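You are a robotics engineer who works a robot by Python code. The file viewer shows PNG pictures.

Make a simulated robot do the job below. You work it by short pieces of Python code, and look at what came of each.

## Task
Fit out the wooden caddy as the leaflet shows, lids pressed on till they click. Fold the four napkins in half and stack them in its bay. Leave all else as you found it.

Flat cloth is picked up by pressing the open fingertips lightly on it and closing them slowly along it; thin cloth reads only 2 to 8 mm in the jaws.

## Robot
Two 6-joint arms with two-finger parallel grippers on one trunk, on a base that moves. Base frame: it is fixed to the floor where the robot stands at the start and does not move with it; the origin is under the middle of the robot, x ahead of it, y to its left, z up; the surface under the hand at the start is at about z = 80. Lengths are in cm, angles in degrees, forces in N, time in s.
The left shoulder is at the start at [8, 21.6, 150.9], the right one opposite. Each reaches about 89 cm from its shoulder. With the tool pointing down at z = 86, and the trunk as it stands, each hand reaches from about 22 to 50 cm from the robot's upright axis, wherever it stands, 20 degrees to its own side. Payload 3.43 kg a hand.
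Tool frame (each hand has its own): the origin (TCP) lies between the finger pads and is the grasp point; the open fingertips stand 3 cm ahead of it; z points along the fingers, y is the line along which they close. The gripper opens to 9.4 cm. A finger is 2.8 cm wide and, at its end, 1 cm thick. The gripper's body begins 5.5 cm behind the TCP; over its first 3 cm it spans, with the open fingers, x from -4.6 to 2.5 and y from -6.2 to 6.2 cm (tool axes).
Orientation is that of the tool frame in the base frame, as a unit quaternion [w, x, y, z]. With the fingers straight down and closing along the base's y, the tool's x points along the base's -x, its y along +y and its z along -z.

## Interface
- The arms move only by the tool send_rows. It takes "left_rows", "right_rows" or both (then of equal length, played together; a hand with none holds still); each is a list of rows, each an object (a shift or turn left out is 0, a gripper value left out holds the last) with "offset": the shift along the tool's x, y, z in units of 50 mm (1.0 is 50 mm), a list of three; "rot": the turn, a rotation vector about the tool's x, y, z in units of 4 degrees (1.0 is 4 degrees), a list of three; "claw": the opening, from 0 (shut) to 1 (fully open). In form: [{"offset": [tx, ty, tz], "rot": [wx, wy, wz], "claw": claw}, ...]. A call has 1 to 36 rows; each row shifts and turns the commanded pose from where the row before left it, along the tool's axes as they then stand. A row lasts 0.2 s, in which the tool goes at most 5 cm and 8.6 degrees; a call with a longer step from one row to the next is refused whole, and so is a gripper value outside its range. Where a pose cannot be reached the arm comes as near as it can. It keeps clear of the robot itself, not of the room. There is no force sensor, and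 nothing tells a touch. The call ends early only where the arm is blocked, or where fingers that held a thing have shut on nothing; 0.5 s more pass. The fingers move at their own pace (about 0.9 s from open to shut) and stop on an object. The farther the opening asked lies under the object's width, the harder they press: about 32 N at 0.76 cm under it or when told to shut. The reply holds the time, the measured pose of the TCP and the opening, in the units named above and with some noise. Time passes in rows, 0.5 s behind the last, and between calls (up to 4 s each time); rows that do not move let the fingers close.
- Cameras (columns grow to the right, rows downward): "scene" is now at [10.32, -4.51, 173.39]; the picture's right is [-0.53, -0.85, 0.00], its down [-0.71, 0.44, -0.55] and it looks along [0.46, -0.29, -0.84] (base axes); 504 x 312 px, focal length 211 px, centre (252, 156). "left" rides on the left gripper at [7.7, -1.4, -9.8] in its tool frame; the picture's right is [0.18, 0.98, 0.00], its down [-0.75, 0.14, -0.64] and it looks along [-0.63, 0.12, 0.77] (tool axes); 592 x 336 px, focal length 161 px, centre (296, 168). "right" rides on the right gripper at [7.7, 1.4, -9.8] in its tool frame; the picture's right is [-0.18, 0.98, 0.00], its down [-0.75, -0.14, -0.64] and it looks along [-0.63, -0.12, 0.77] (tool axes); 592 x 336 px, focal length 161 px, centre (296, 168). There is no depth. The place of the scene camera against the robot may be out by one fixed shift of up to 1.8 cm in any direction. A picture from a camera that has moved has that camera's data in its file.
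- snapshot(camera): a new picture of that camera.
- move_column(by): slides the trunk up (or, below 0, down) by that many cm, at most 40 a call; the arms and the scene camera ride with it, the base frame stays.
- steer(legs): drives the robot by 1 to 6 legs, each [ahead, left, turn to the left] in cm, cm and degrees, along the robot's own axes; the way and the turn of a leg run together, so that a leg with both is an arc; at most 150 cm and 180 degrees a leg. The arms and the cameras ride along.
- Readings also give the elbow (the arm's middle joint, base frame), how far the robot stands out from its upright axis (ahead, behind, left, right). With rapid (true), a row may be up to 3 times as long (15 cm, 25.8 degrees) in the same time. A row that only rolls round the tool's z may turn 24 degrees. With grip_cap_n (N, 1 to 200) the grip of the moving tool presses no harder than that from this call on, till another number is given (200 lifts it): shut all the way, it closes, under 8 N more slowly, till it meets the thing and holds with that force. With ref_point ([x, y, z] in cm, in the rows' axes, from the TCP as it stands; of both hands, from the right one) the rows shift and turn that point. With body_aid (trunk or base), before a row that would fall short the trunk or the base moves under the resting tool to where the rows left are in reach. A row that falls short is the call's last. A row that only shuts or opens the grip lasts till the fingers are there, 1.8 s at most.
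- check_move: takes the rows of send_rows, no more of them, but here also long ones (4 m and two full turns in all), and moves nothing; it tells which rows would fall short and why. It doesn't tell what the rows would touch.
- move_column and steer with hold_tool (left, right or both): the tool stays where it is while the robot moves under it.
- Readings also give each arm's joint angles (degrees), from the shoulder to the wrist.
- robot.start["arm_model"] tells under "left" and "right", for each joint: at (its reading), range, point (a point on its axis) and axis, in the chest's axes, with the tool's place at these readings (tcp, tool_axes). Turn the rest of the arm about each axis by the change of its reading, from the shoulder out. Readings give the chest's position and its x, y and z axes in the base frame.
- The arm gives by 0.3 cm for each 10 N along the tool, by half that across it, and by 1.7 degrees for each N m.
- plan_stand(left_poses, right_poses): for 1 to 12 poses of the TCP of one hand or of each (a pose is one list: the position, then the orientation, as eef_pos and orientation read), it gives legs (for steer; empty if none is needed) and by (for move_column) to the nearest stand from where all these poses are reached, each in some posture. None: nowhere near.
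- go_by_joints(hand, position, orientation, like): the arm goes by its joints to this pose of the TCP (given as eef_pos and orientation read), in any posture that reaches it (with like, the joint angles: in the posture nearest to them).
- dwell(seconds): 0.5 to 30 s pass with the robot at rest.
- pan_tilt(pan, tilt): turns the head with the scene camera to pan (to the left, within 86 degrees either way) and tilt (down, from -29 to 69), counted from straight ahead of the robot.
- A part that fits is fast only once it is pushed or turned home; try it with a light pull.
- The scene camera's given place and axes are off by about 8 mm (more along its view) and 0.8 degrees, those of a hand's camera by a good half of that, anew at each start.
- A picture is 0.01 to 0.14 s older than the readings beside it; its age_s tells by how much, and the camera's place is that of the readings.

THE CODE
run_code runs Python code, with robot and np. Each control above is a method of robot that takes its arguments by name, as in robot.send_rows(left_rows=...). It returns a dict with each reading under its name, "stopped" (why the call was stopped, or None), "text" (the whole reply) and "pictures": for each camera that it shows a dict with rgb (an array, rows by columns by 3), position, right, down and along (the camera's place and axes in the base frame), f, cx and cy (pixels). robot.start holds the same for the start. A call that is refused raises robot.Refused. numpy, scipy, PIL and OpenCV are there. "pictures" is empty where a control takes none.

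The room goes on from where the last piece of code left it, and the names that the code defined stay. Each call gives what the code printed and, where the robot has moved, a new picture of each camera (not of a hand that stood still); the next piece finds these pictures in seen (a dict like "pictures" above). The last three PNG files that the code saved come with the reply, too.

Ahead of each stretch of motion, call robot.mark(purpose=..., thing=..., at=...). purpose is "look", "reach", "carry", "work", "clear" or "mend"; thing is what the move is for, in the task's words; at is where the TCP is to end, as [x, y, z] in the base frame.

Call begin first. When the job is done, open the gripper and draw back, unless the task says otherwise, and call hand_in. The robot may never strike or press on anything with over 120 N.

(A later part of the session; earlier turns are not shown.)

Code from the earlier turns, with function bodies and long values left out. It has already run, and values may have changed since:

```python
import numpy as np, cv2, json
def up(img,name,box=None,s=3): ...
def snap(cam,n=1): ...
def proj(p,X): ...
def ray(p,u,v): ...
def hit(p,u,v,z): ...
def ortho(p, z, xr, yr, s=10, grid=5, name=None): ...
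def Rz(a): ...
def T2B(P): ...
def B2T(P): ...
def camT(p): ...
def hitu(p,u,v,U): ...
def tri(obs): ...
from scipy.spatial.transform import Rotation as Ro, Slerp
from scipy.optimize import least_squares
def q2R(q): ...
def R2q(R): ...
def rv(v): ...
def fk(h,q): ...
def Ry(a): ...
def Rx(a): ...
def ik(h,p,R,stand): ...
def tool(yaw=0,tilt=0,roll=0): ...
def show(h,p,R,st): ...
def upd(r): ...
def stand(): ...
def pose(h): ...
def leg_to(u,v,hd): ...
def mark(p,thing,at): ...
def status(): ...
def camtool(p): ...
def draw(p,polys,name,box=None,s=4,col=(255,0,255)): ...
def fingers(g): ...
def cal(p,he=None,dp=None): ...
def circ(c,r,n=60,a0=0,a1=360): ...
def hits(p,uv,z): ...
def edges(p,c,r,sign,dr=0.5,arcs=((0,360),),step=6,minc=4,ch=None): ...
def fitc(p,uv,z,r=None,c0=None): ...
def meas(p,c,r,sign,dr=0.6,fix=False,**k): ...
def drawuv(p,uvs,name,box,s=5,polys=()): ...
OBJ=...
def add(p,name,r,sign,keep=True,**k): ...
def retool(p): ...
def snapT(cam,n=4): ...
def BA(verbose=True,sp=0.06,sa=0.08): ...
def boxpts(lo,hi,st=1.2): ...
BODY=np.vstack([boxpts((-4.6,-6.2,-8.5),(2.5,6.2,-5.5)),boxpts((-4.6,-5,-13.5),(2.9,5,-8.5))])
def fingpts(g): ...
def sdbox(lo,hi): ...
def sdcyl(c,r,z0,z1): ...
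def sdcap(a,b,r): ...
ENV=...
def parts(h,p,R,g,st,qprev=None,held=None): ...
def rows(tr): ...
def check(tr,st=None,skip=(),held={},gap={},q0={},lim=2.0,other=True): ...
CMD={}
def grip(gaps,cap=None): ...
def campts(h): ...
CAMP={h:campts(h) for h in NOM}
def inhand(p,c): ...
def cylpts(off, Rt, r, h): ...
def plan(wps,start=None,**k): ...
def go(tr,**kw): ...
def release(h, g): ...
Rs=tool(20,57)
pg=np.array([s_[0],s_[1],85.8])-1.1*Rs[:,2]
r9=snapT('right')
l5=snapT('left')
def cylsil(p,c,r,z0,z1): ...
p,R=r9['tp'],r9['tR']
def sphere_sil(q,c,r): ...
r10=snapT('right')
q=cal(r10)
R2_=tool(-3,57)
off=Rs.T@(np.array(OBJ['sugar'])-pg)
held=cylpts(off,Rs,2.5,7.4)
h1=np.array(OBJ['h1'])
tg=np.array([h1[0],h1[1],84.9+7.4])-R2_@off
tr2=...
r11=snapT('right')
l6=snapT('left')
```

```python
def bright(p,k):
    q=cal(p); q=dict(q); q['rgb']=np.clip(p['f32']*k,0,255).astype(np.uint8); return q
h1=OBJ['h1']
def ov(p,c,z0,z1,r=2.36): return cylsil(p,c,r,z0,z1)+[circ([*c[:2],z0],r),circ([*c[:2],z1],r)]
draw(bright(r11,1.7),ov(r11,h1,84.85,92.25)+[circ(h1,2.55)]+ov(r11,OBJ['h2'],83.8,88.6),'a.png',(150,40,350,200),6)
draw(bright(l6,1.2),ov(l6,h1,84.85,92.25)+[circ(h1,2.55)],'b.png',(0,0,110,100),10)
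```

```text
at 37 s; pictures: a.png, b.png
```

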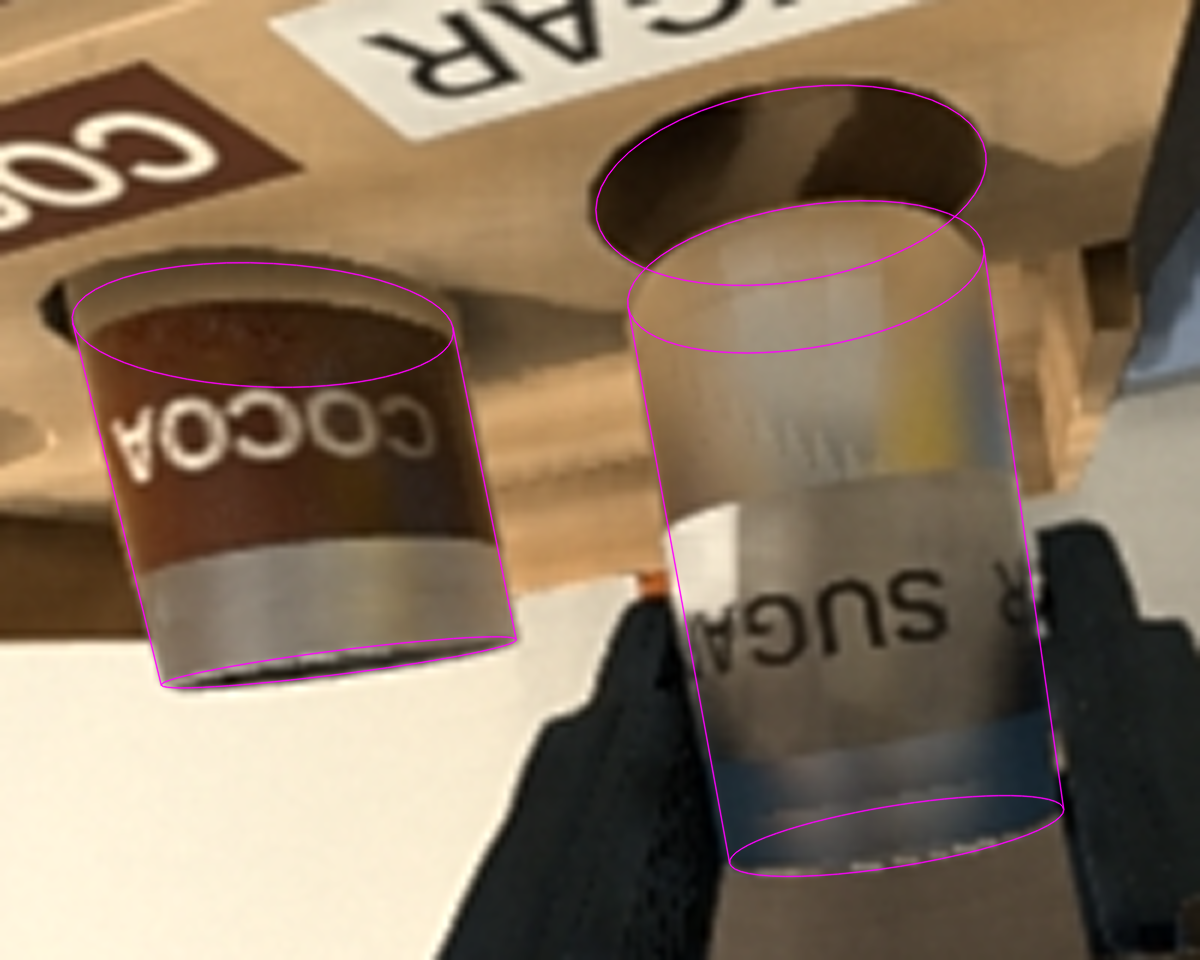

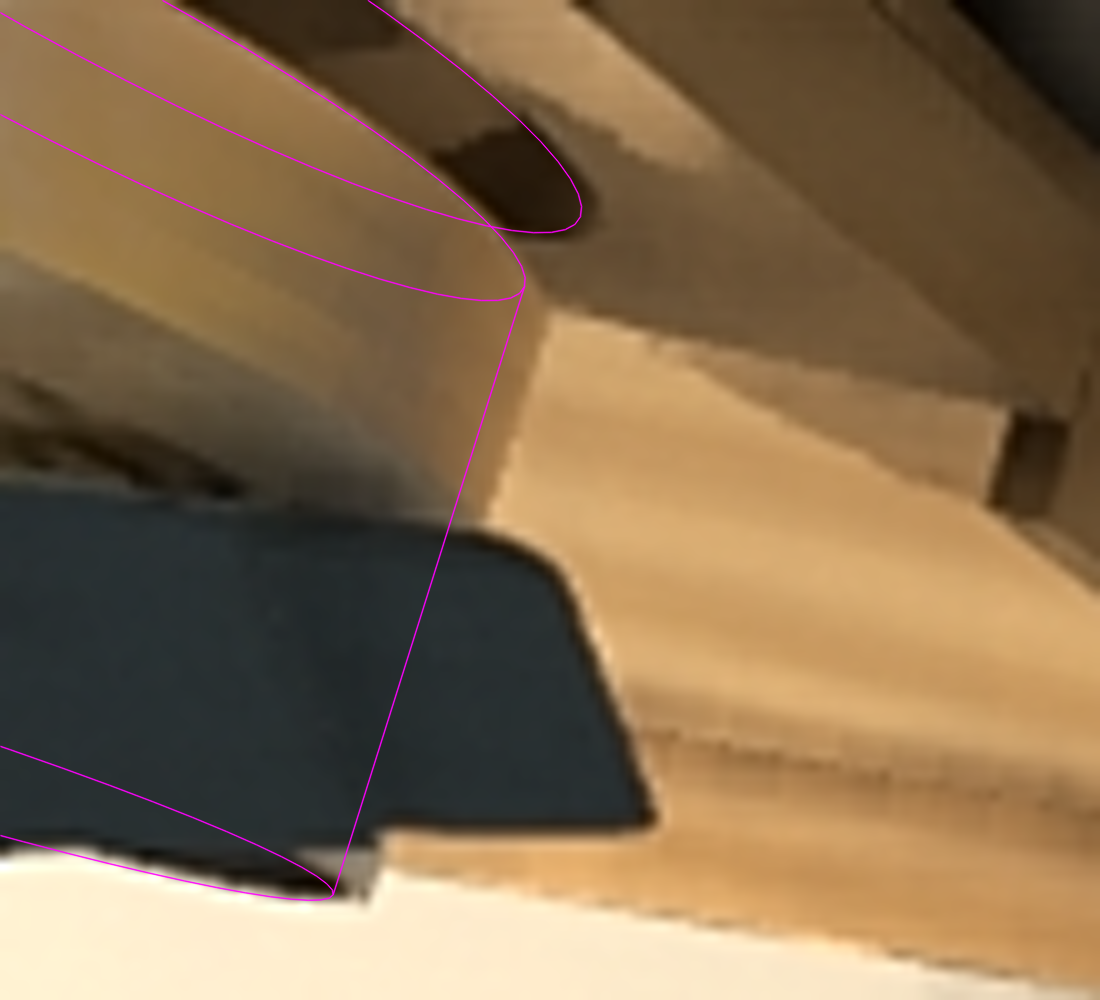

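```python
p0=CMD['right'][0]+[-0.1,-0.02,0]
tr=plan([{'right':(p0-[0,0,0.7],R2_),'v':0.8},{'right':(p0-[0,0,3.95],R2_),'v':1.0}])
go(tr)
r12=snapT('right')
draw(bright(r12,1.7),ov(r12,h1,83.8,88.6)+ov(r12,OBJ['h2'],83.8,88.6),'a.png',(110,70,370,220),5)
```

```text
right at [ 67.41 -20.23  87.41] err [ 0.05 -0.01  0.26] rot err [ 0.21 -0.78  0.  ] gap 5.0
t 38.2 trunk 126.01
at 38 s; pictures: scene, right, a.png
```

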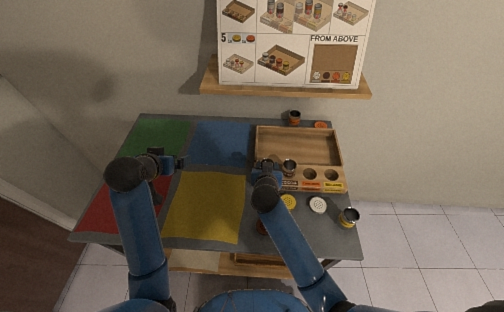

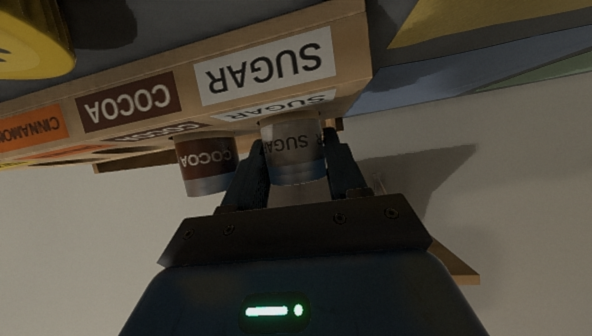

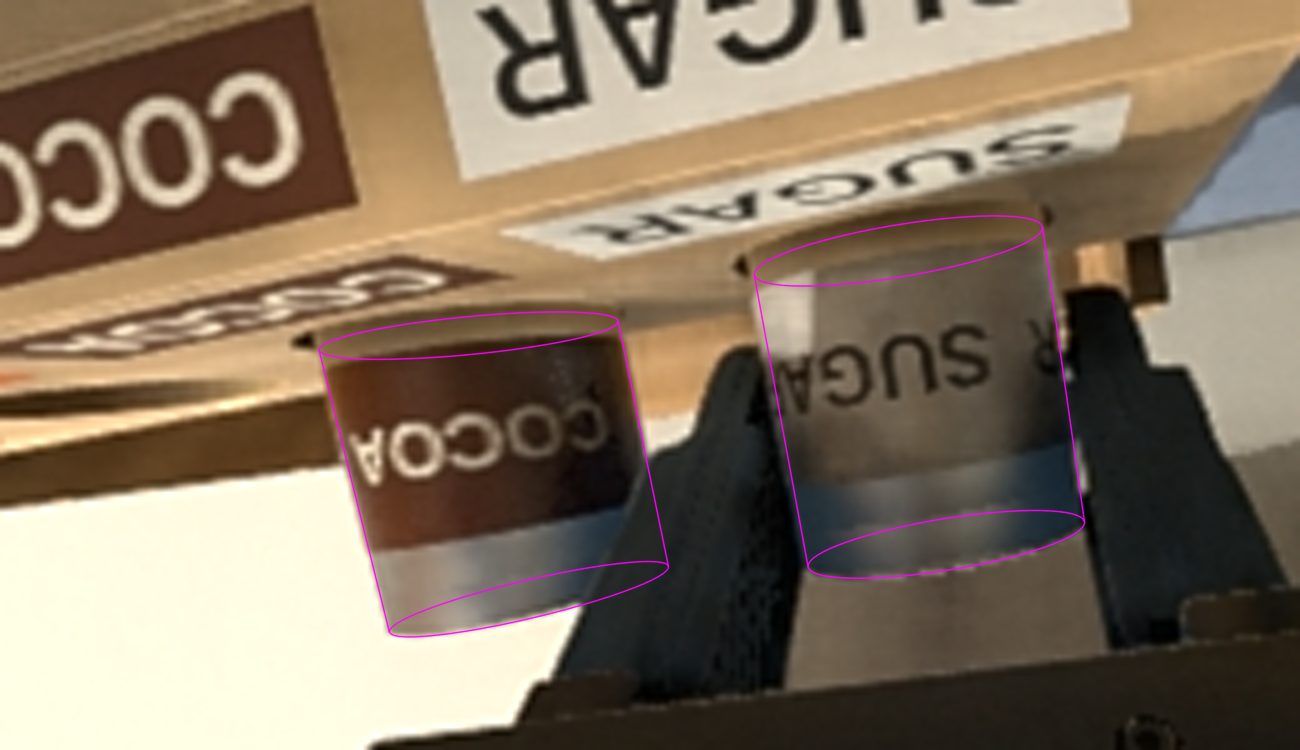

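```python
ENV['sugar']=sdcyl(OBJ['h1'],2.4,81,88.6)
release('right',0)
p0=CMD['right'][0]+[0,0,0.3]
Rc=tool(2,57); s_=np.array(OBJ['cinn']); pg=np.array([s_[0]+0.05,s_[1],85.8])-1.1*Rc[:,2]; print(pg)
trA=plan([{'right':(p0,R2_,6.1),'n':2.5},{'right':(p0+[-0.5,0,5.5],R2_,6.1),'v':2.5},{'right':((74,-25,96),Rc,6.8)}])
tr=plan([{'right':(p0,R2_,6.1),'n':2.5},{'right':(p0+[-0.5,0,5.5],R2_,6.1),'v':2.5},{'right':((75,-26,96),Rc,6.8)},{'right':(pg+[-7.5,-0.3,7.6],Rc,6.8)},{'right':(pg+[-2.6,-0.1,2.2],Rc),'v':2.5},{'right':(pg,Rc),'v':1.2}])
check(tr,lim=2.5)
```

```text
[ 95.38 -32.08  86.4 ]
right rows 20 min margin 28 at 6 [-30.   3.   0. 119. -31. -74.  31.] max d 63.4 max jump 7 end q [ -3.  37.   0.  57.  -7. -37.   8.]
  arms apart 18.4 (5, 'body', 'body')
  close: ['r finger-sugar 0.3@0', 'r finger-block 0.6@0', 'r finger-cocoa 0.7@3', 'r finger-cinn 1.0@18', 'r finger-wallL 1.8@0', 'r finger-wallB 2.0@20', 'r body-wallB 2.0@20', 'r finger-wall 2.2@20', 'r cam-bayfloor 2.3@20', 'r cam-bl 2.5@0']
at 38 s; pictures: none, as the robot has not moved
```

```python
def sub(tr,a,b): return {h:tr[h][a:b] for h in tr}
trA=plan([{'right':(p0,R2_,6.1),'n':2.5},{'right':(p0+[-0.5,0,5.5],R2_,6.1),'v':2.5}])
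mark('clear','sugar shaker',p0+[-0.5,0,5.5])
go(trA)
tr=plan([{'right':((75,-26,96),Rc,6.8)},{'right':(pg+[-7.5,-0.3,7.6],Rc,6.8)},{'right':(pg+[-2.6,-0.1,2.2],Rc),'v':2.5},{'right':(pg,Rc),'v':1.2}])
mark('reach','cinnamon shaker',pg)
go(tr)
r13=snapT('right'); l7=snapT('left')
draw(bright(r13,1.5),ov(r13,OBJ['cinn'],84,87.6),'a.png',(200,90,400,220),6.5)
```

```text
right at [ 66.91 -20.27  92.92] err [ 0.05 -0.06 -0.03] rot err [ 0.14 -0.22  0.02] gap 6.12
t 40.4 trunk 125.99
right at [ 95.39 -32.1   86.43] err [ 0.02 -0.02  0.03] rot err [ 0.14 -0.24 -0.12] gap 6.61
t 43.9 trunk 125.99
at 44 s; pictures: scene, right, a.png
```

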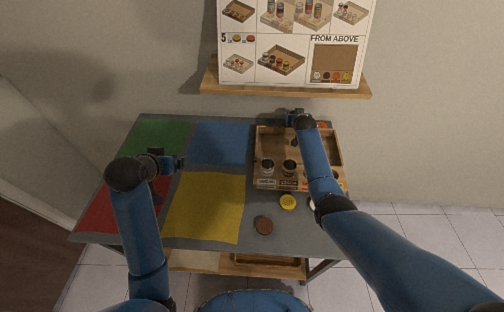

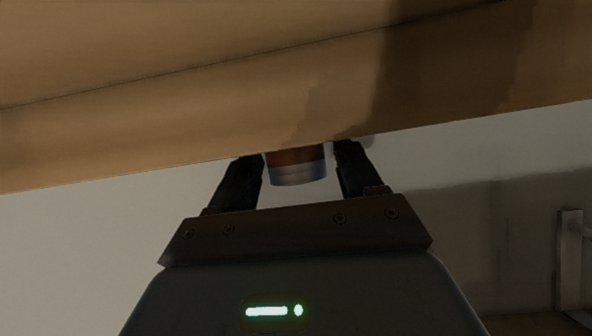

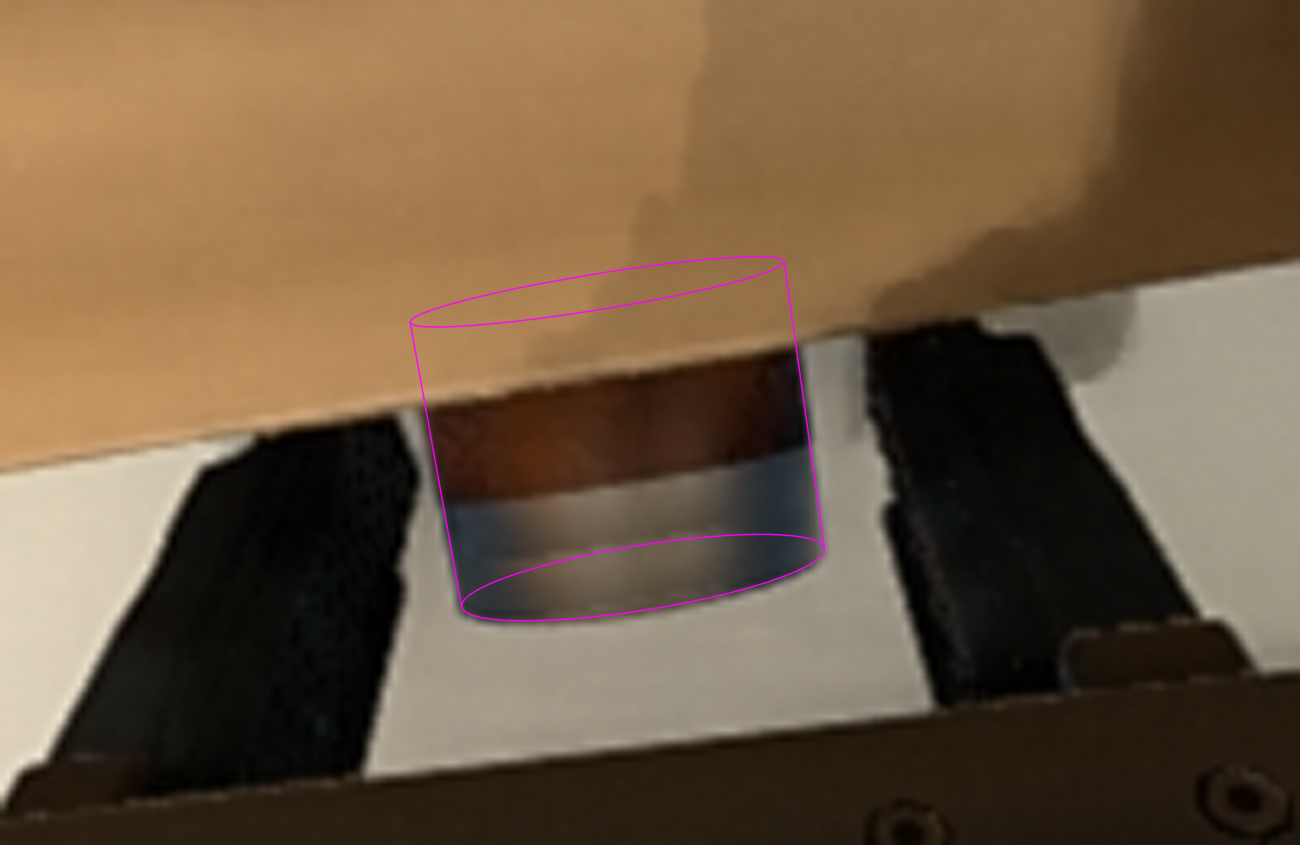

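```python
grip({'right':0},cap=20)
R2_=tool(3,57)
off=Rc.T@(np.array(OBJ['cinn'])-pg); off[1]=0; held=cylpts(off,Rc,2.5,7.4)
h3=np.array(OBJ['h3']); tg=np.array([h3[0]-0.1,h3[1],84.9+7.4])-R2_@off; print(tg)
tr2=plan([{'right':(pg+[-0.9,0,4],Rc),'v':2},{'right':(pg+[-2.2,0,6.3],Rc),'v':1.5},{'right':(pg+[-9,-3,6.8],Rc),'v':2.5},{'right':(tg+[3,0,1.5],R2_)},{'right':(tg,R2_),'v':1.5}])
check(tr2,lim=2.5,held={'right':held},gap={'right':5.0},skip=('cinn','table'))
check({'right':[(tg-[0,0,3.9],R2_,6.0)]*2},lim=3)
```

```text
right gap 5.04 [ 95.39 -32.1   86.44] None
[ 67.28 -35.84  91.1 ]
right rows 16 min margin 19 at 16 [ -1.  -8.   0. 128.  -2. -63.   2.] max d 63.3 max jump 7 end q [ -1.  -8.   0. 128.  -2. -63.   2.]
  arms apart 31.1 (0, 'upper', 'upper')
  close: ['r held-block 1.1@16', 'r held-wallB 1.2@5', 'r finger-cocoa 1.7@16', 'r fore-shelf 1.8@5', 'r finger-wallB 2.0@0', 'r body-wallB 2.0@0', 'r wrist-shelf 2.2@5', 'r held-wall 2.2@0', 'r cam-bayfloor 2.3@0', 'r finger-wall 2.3@0']
right rows 1 min margin 25 at 0 [ -1. -10.   0. 122.  -2. -55.   3.] max d 39.5 max jump 0 end q [ -1. -10.   0. 122.  -2. -55.   3.]
  arms apart 31.1 (0, 'upper', 'upper')
  close: ['r finger-block 0.7@0', 'r finger-cocoa 0.7@0', 'r cam-wl 2.6@0']
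at 45 s; pictures: scene, right
```

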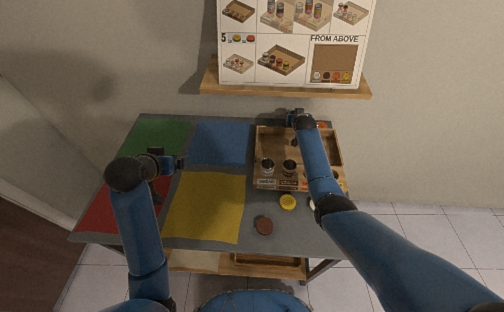

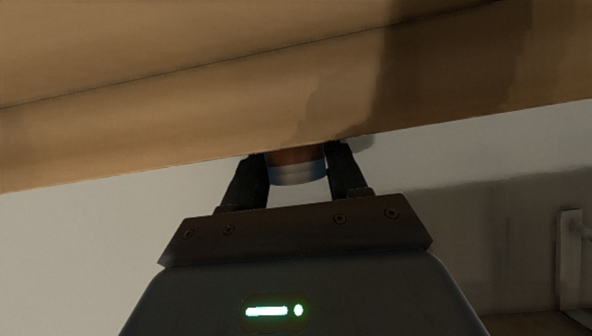

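```python
mark('carry','cinnamon shaker',tg-[0,0,3.8])
go(tr2)
r14=snapT('right'); l8=snapT('left')
draw(bright(r14,1.7),ov(r14,h3,84.85,92.25)+[circ(h3,2.55),circ(OBJ['h4'],2.55)],'a.png',(150,40,350,200),6)
draw(bright(l8,1.2),ov(l8,h3,84.85,92.25)+[circ(h3,2.55)],'b.png',(0,0,110,100),10)
```

```text
right at [ 67.24 -35.86  91.02] err [-0.04 -0.01 -0.08] rot err [ 0.1  -0.2  -0.09] gap 5.04
t 48.7 trunk 125.99
at 49 s; pictures: scene, right, a.png, b.png
```

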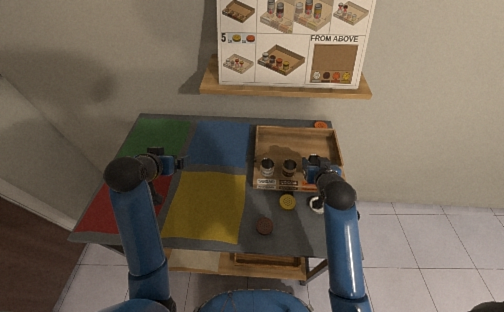

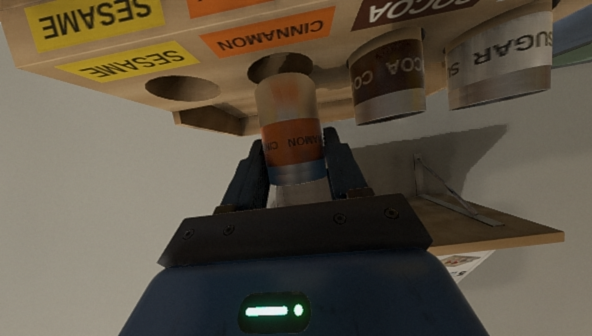

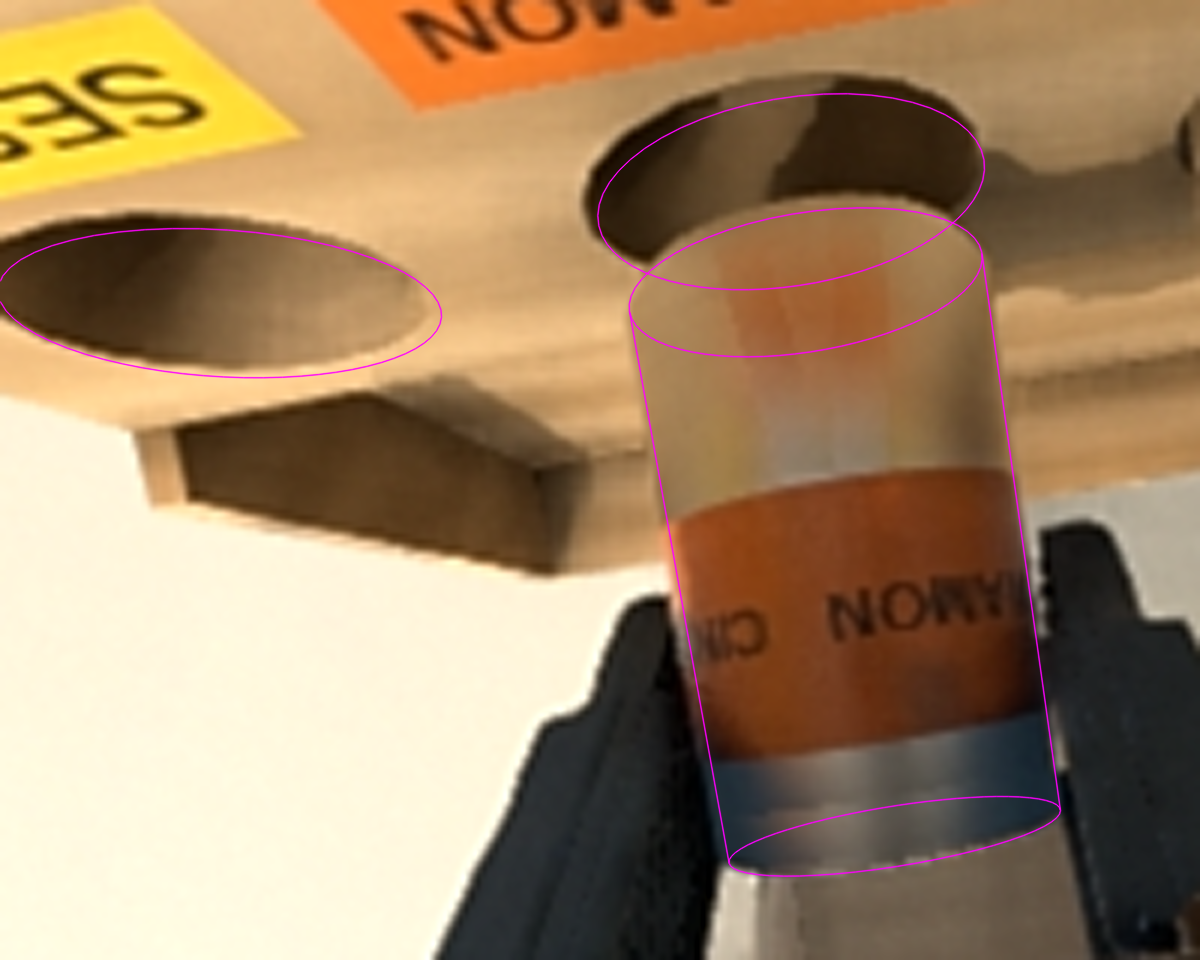

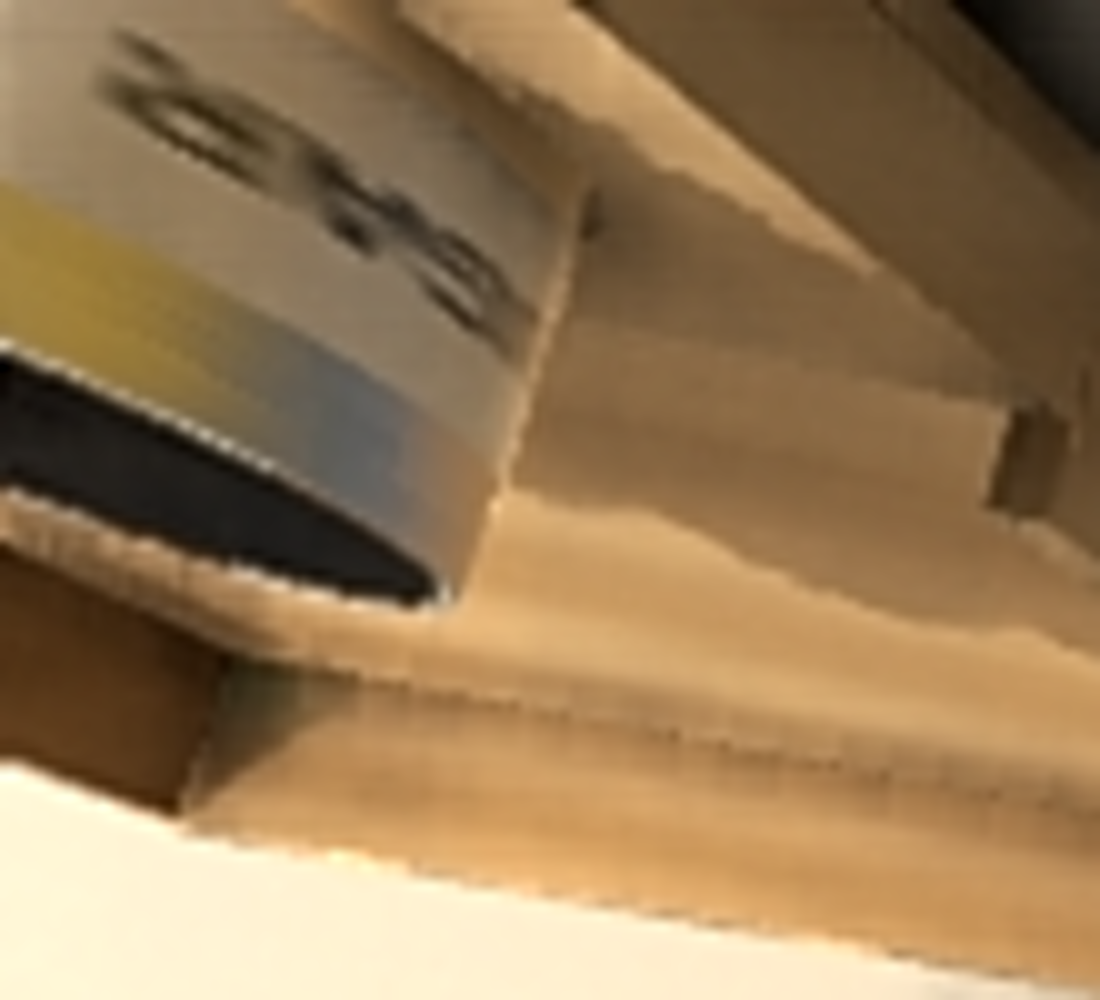

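```python
def fit3(p,uv,r,c0,wz=0):
    q=cal(p)
    def res(x):
        P=hits(q,uv,x[2]); d=P[:,:2]-x[:2]; n=np.linalg.norm(d,axis=1); Q=P.copy(); Q[:,:2]=x[:2]+d/n[:,None]*r
        return np.append(np.sign(n-r)*np.linalg.norm(proj(q,Q)-uv,axis=1),wz*(x[2]-c0[2]))
    s=least_squares(res,c0,loss='soft_l1',f_scale=0.3); sd=np.sqrt(np.diag(np.linalg.inv(s.jac.T@s.jac)))*0.25
    return s.x,sd,np.median(abs(s.fun))
for p,hh,nn in((r11,'h1',None),(r14,'h3','h4')):
    c=OBJ[hh]
    uv=edges(p,c,2.55,1,0.7,arcs=((75,285),),step=4); print(hh,np.array(c),fit3(p,uv,2.55,c)); us=[uv]
    if nn: uv=edges(p,OBJ[nn],2.55,1,0.7,arcs=((60,300),),step=4); print(nn,np.array(OBJ[nn]),fit3(p,uv,2.55,OBJ[nn])); us.append(uv)
    uv=edges(p,[*c[:2],84.85],2.36,-1,0.6,arcs=((125,235),),step=4); print('foot',fitc(p,uv,84.85,2.36,c),fit3(p,uv,2.36,[*c[:2],84.85])); us.append(uv)
    print('tcp',p['tp'],np.degrees(Ro.from_matrix(p['tR']@tool(3 if nn else -3,57).T).as_rotvec()))
    drawuv(p,us,'a.png' if nn else 'b.png',(130,40,350,130),6)
```

```text
h1 [ 68.38 -20.25  83.76] (array([ 68.16, -20.24,  83.81]), array([0.02, 0.01, 0.01]), np.float64(0.14102099045034477))
foot (array([ 68.39, -20.21,  84.85]), 2.36, np.float64(0.029675845335177087)) (array([ 69.95, -20.53,  84.12]), array([0.12, 0.03, 0.06]), np.float64(0.08579367813394731))
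tcp [ 67.46 -20.24  91.05] [ 0.13 -0.34  0.06]
h3 [ 68.25 -35.8   83.76] (array([ 67.91, -35.85,  83.74]), array([0.03, 0.01, 0.01]), np.float64(0.1653972688399744))
h4 [ 68.19 -43.56  83.76] (array([ 67.97, -43.65,  83.67]), array([0.02, 0.02, 0.01]), np.float64(0.20219199818005867))
foot (array([ 67.96, -35.81,  84.85]), 2.36, np.float64(0.03535395896388316)) (array([ 69.57, -35.91,  84.1 ]), array([0.15, 0.01, 0.07]), np.float64(0.11269093098757664))
tcp [ 67.23 -35.85  91.03] [ 0.06 -0.27  0.03]
at 49 s; pictures: b.png, a.png
```

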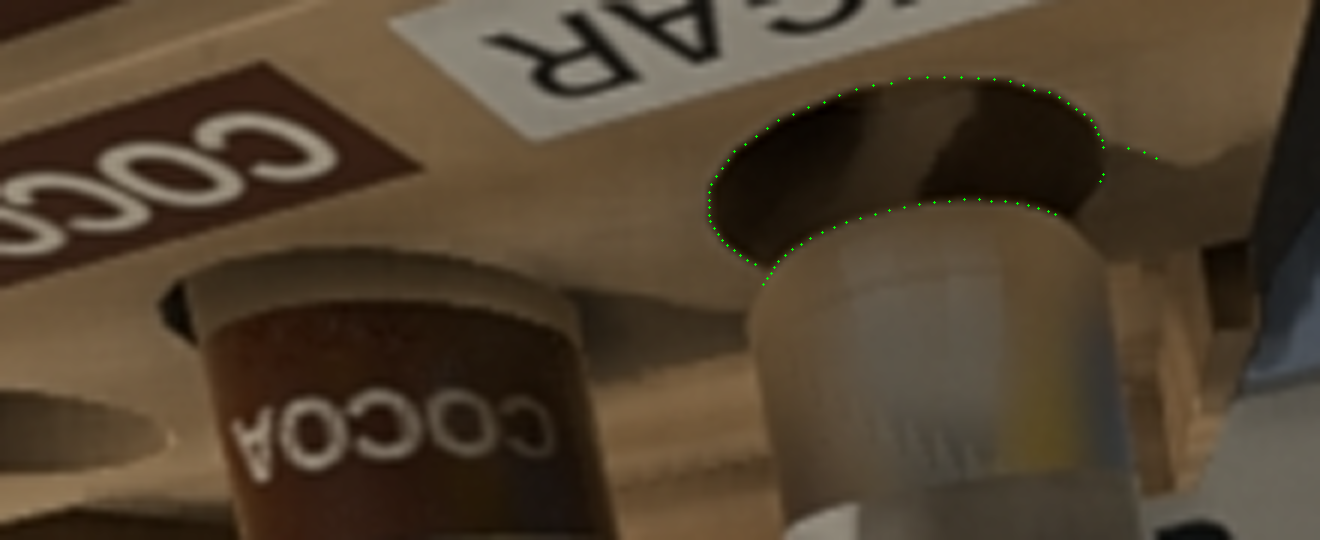

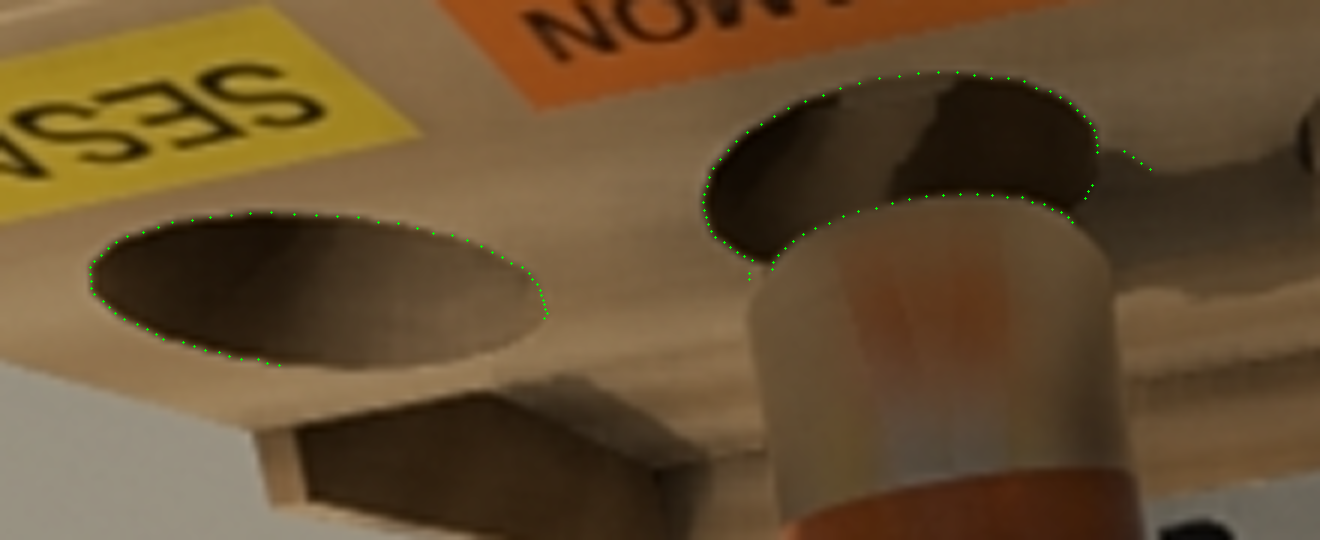

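```python
p0=CMD['right'][0]+[-0.03,-0.04,0]
tr=plan([{'right':(p0-[0,0,0.7],R2_),'v':0.8},{'right':(p0-[0,0,3.92],R2_),'v':1.0}])
go(tr)
r15=snapT('right')
draw(bright(r15,1.7),ov(r15,h3,83.8,88.6)+ov(r15,OBJ['h2'],83.8,88.6),'a.png',(200,70,460,220),5)
```

```text
right at [ 67.26 -35.84  87.42] err [0.01 0.04 0.24] rot err [ 0.01 -0.57 -0.03] gap 5.04
t 50.2 trunk 126.01
at 50 s; pictures: scene, right, a.png
```

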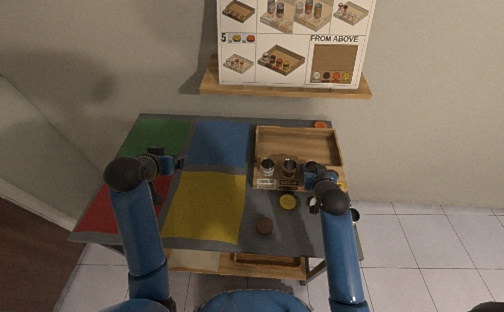

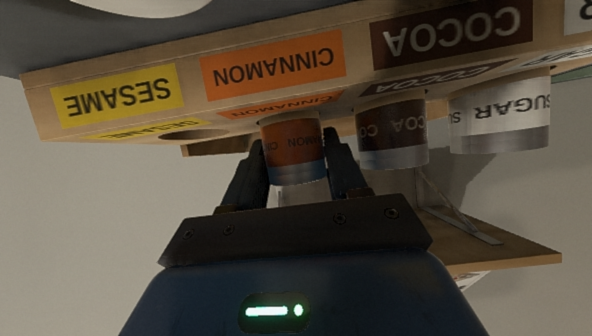

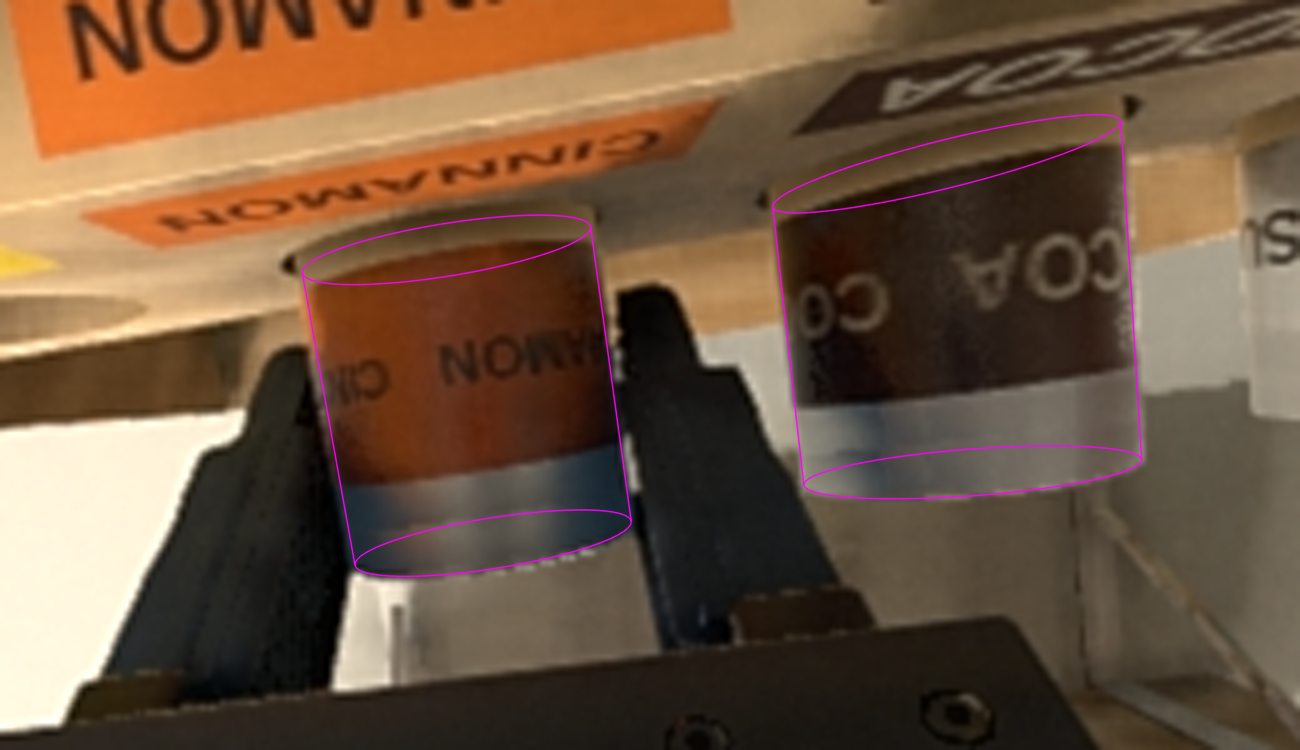

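```python
ENV['cinn']=sdcyl(OBJ['h3'],2.4,81,88.6)
release('right',0)
mark('clear','cinnamon shaker',CMD['right'][0]+[0,0,18])
go(plan([{'right':(CMD['right'][0]+[0,0,0.3],R2_,6.1),'n':2}],T=1))
def column(by,hold=None):
    z0=stand()[3]; kw={'hold_tool':hold} if hold else {}
    upd(robot.move_column(by=by,**kw)); dz=stand()[3]-z0
    for h in CMD:
        if hold not in(h,'both'): CMD[h]=(CMD[h][0]+[0,0,dz],CMD[h][1])
    status(); print({h:pose(h)[0]-CMD[h][0] for h in CMD})
column(18)
c=OBJ['sesame']; R_=tool(0,0)
tr=plan([{'right':((c[0]+1.5,c[1]+1,96),R_,7.0)},{'right':((c[0],c[1],93),R_,7.0),'v':2.5}])
check(tr)
mark('reach','sesame shaker',(c[0],c[1],87.3))
go(tr)
r16=snapT('right')
u=[add(r16,'sesame',2.22,1,keep=False)]
drawuv(r16,u,'a.png',(120,0,480,230),3.8)
```

```text
right at [ 67.31 -35.91  87.38] err [ 0.06 -0.03 -0.1 ] rot err [-0.08 -0.07 -0.04] gap 6.05
t 51.6 trunk 125.99
t 54.3 stopped None stand [ 12.59 -18.43   4.06 143.98] out [57.0, 40.0, 37.0, 37.0]
  left [ 61.97  10.02 115.12] z [ 0.7   0.   -0.71] y [-0.  1.  0.] gap 9.41 [8.5, 3.2, 0.0, 136.2, 8.8, -95.2, -8.2]
  right [ 67.25 -35.89 105.31] z [ 0.84  0.04 -0.54] y [-0.05  1.   -0.  ] gap 6.05 [-1.2, -10.0, 0.0, 122.6, -2.4, -55.6, 2.6]
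{'left': array([-0.03,  0.02, -0.03]), 'right': array([-0.  , -0.  , -0.16])}
right rows 12 min margin 4 at 10 [  14.   -6.    0.  117.    0. -111.  -10.] max d 43.0 max jump 8 end q [  16.   -8.    0.  115.   -0. -107.  -12.]
  arms apart 31.1 (0, 'upper', 'upper')
  close: []
right at [ 51.71 -45.64  92.87] err [ 0.02  0.03 -0.13] rot err [ 0.16 -0.32 -0.02] gap 6.96
t 57.2 trunk 143.99
26 right sesame [ 51.71 -45.72  87.63] r 2.26 e 0.024 n 60
at 57 s; pictures: scene, right, left, a.png
```

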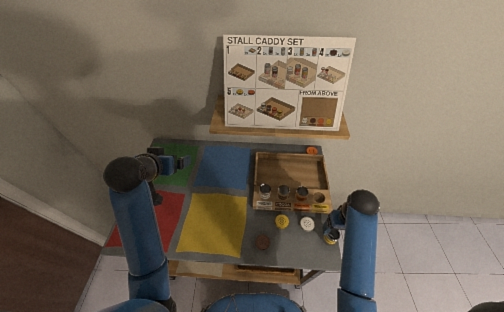

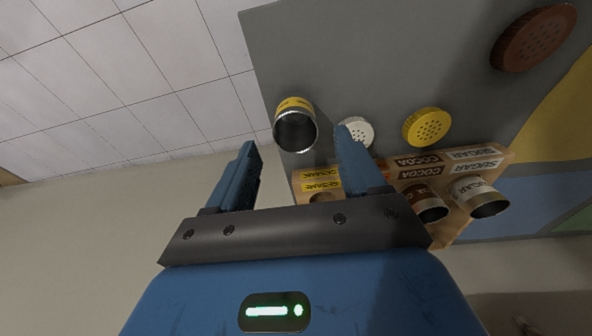

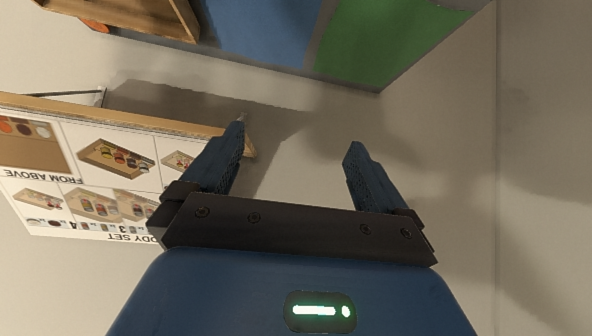

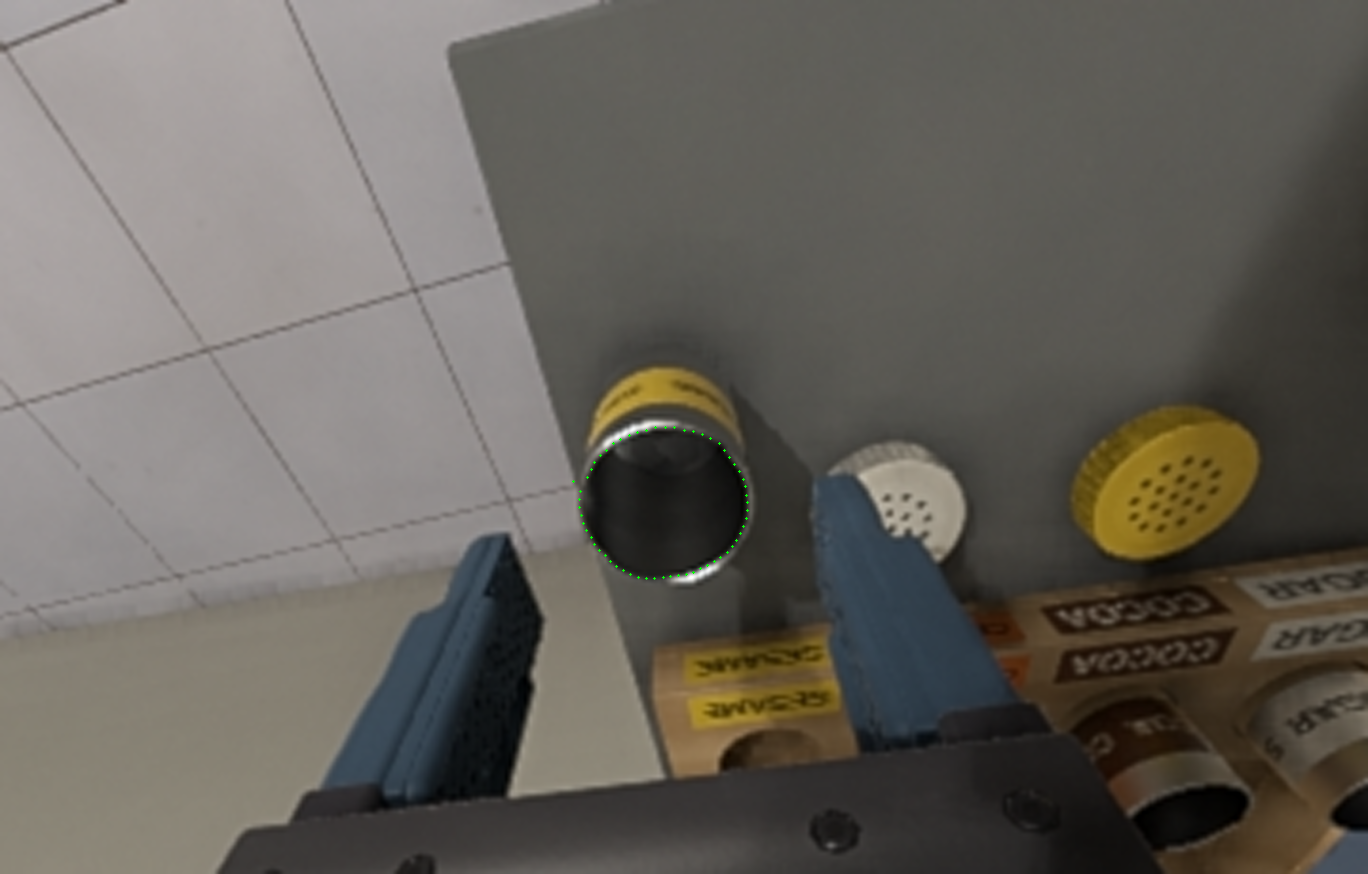

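```python
go(plan([{'right':((51.7,-45.73,87.42),R_)}],v=2.2))
grip({'right':0},cap=18)
r17=snapT('right')
uv=edges(r17,[51.7,-45.72,87.63],2.24,1,0.4); cc,rr,e=fitc(r17,uv,87.63); off=inhand(r17,cc); print(cc,rr,e,off)
held=cylpts(off,R_,2.4,7.4)
h4=np.array(OBJ['h4']); tg=np.array([h4[0]-0.05,h4[1],84.9+7.4])-R_@off+[0,0,0.1]
p=CMD['right'][0]
tr=plan([{'right':(p+[0,0,3],R_),'v':2},{'right':((57,-45,93.5),R_)},{'right':(tg+[-2,-0.2,1.2],R_)},{'right':(tg,R_),'v':1.5}])
check(tr,skip=('sesame','table'),held={'right':held},gap={'right':5})
mark('carry','sesame shaker',tg-[0,0,3.8])
go(tr)
r18=snapT('right')
draw(bright(r18,1.4),ov(r18,h4,84.85,92.25)+[circ(h4,2.55)]+[circ([*OBJ[n][:2],88.6],2.24) for n in('h1','h2','h3')],'a.png',(200,50,520,210),4.3)
```

```text
right at [ 51.79 -45.64  87.31] err [ 0.09  0.09 -0.11] rot err [ 0.16 -0.32 -0.02] gap 6.96
t 58.5 trunk 143.99
right gap 4.76 [ 51.75 -45.65  87.29] None
[ 51.68 -45.66  87.63] 2.2517914742640555 0.01271419525249562 [ 0.07 -0.   -0.33]
right rows 10 min margin 8 at 5 [  12.    3.    0.  104.   -0. -107.   -8.] max d 56.0 max jump 6 end q [   9.   18.    0.   83.   -0. -100.   -5.]
  arms apart 31.1 (0, 'upper', 'upper')
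  close: ['r held-block 1.2@10', 'r finger-cinn 1.9@10']
right at [ 68.32 -43.54  92.01] err [ 0.11  0.02 -0.06] rot err [ 0.15 -0.21 -0.14] gap 4.76
t 62.4 trunk 143.99
at 62 s; pictures: scene, right, a.png
```

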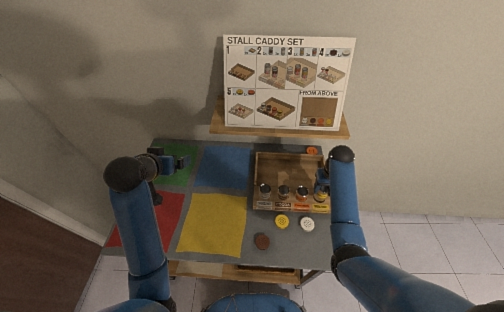

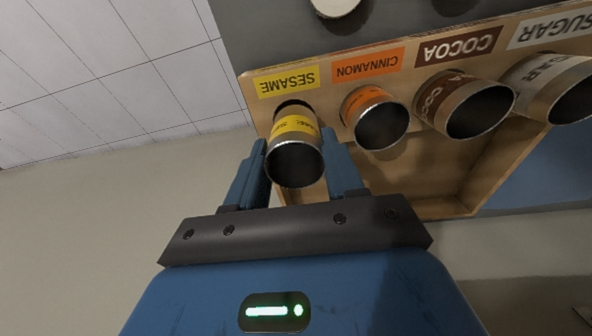

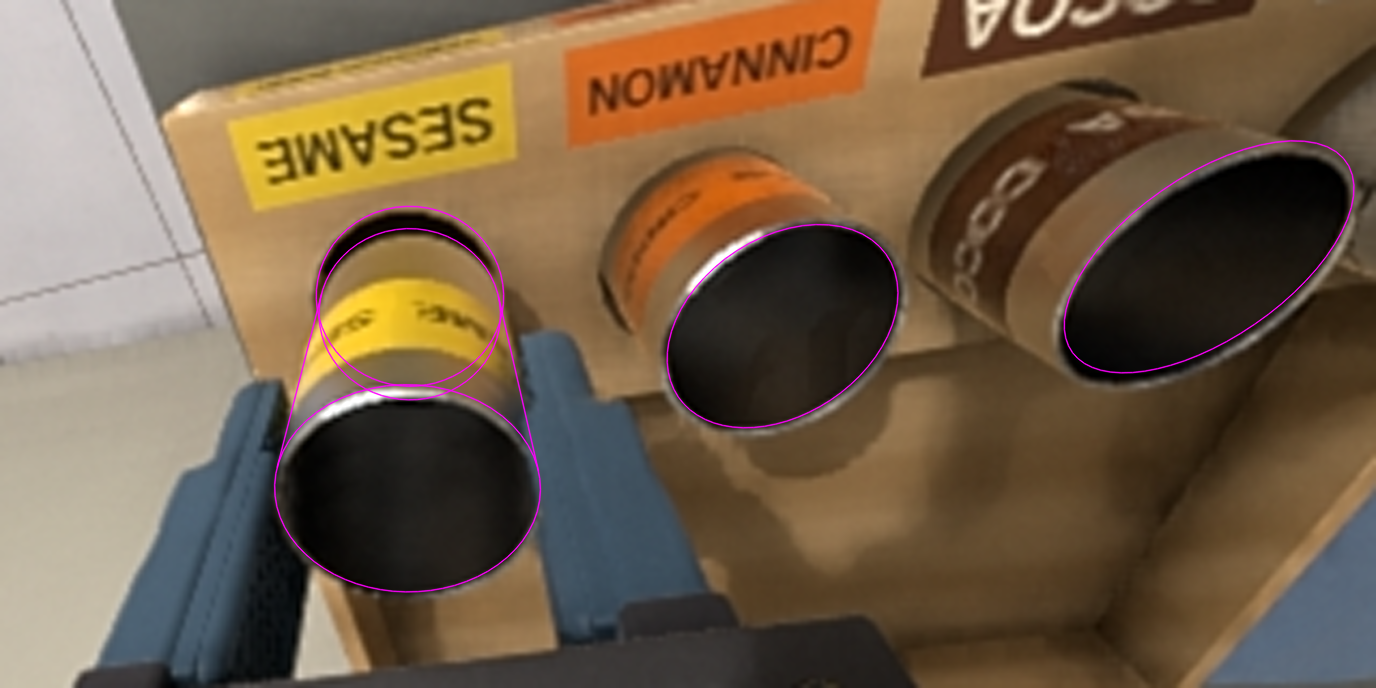

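```python
p0=CMD['right'][0]+[-0.04,0,0]
go(plan([{'right':(p0-[0,0,0.7],R_),'v':0.8},{'right':(p0-[0,0,3.98],R_),'v':1.0}]))
r19=snapT('right')
for p in(r18,r19):
    for n in('h2','h3'):
        uv=edges(p,[*OBJ[n][:2],88.6],2.24,1,0.4); print(n,fitc(p,uv,88.6),fit3(p,uv,2.25,[*OBJ[n][:2],88.6]))
up(r19['rgb'],'a.png',(200,50,592,230),3.5)
```

```text
right at [ 68.29 -43.54  88.28] err [0.12 0.02 0.19] rot err [ 0.05 -0.34 -0.02] gap 4.76
t 63.9 trunk 144.00
h2 (array([ 68.56, -27.99,  88.6 ]), np.float64(2.260356840342373), np.float64(0.008433907038039923)) (array([ 68.52, -28.08,  88.68]), array([0.01, 0.02, 0.02]), np.float64(0.11202601485479251))
h3 (array([ 68.29, -35.78,  88.6 ]), np.float64(2.2673040008229024), np.float64(0.012197673600127246)) (array([ 68.22, -35.83,  88.71]), array([0.01, 0.01, 0.02]), np.float64(0.12312052067102096))
h2 (array([ 68.38, -28.06,  88.6 ]), np.float64(2.2564404344883573), np.float64(0.012016135337896916)) (array([ 68.34, -28.13,  88.65]), array([0.01, 0.02, 0.01]), np.float64(0.16968959719689553))
h3 (array([ 68.11, -35.82,  88.6 ]), np.float64(2.2663614997410066), np.float64(0.00714042004787796)) (array([ 68.05, -35.87,  88.67]), array([0.01, 0.01, 0.01]), np.float64(0.08596058111749333))
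at 64 s; pictures: scene, right, a.png
```

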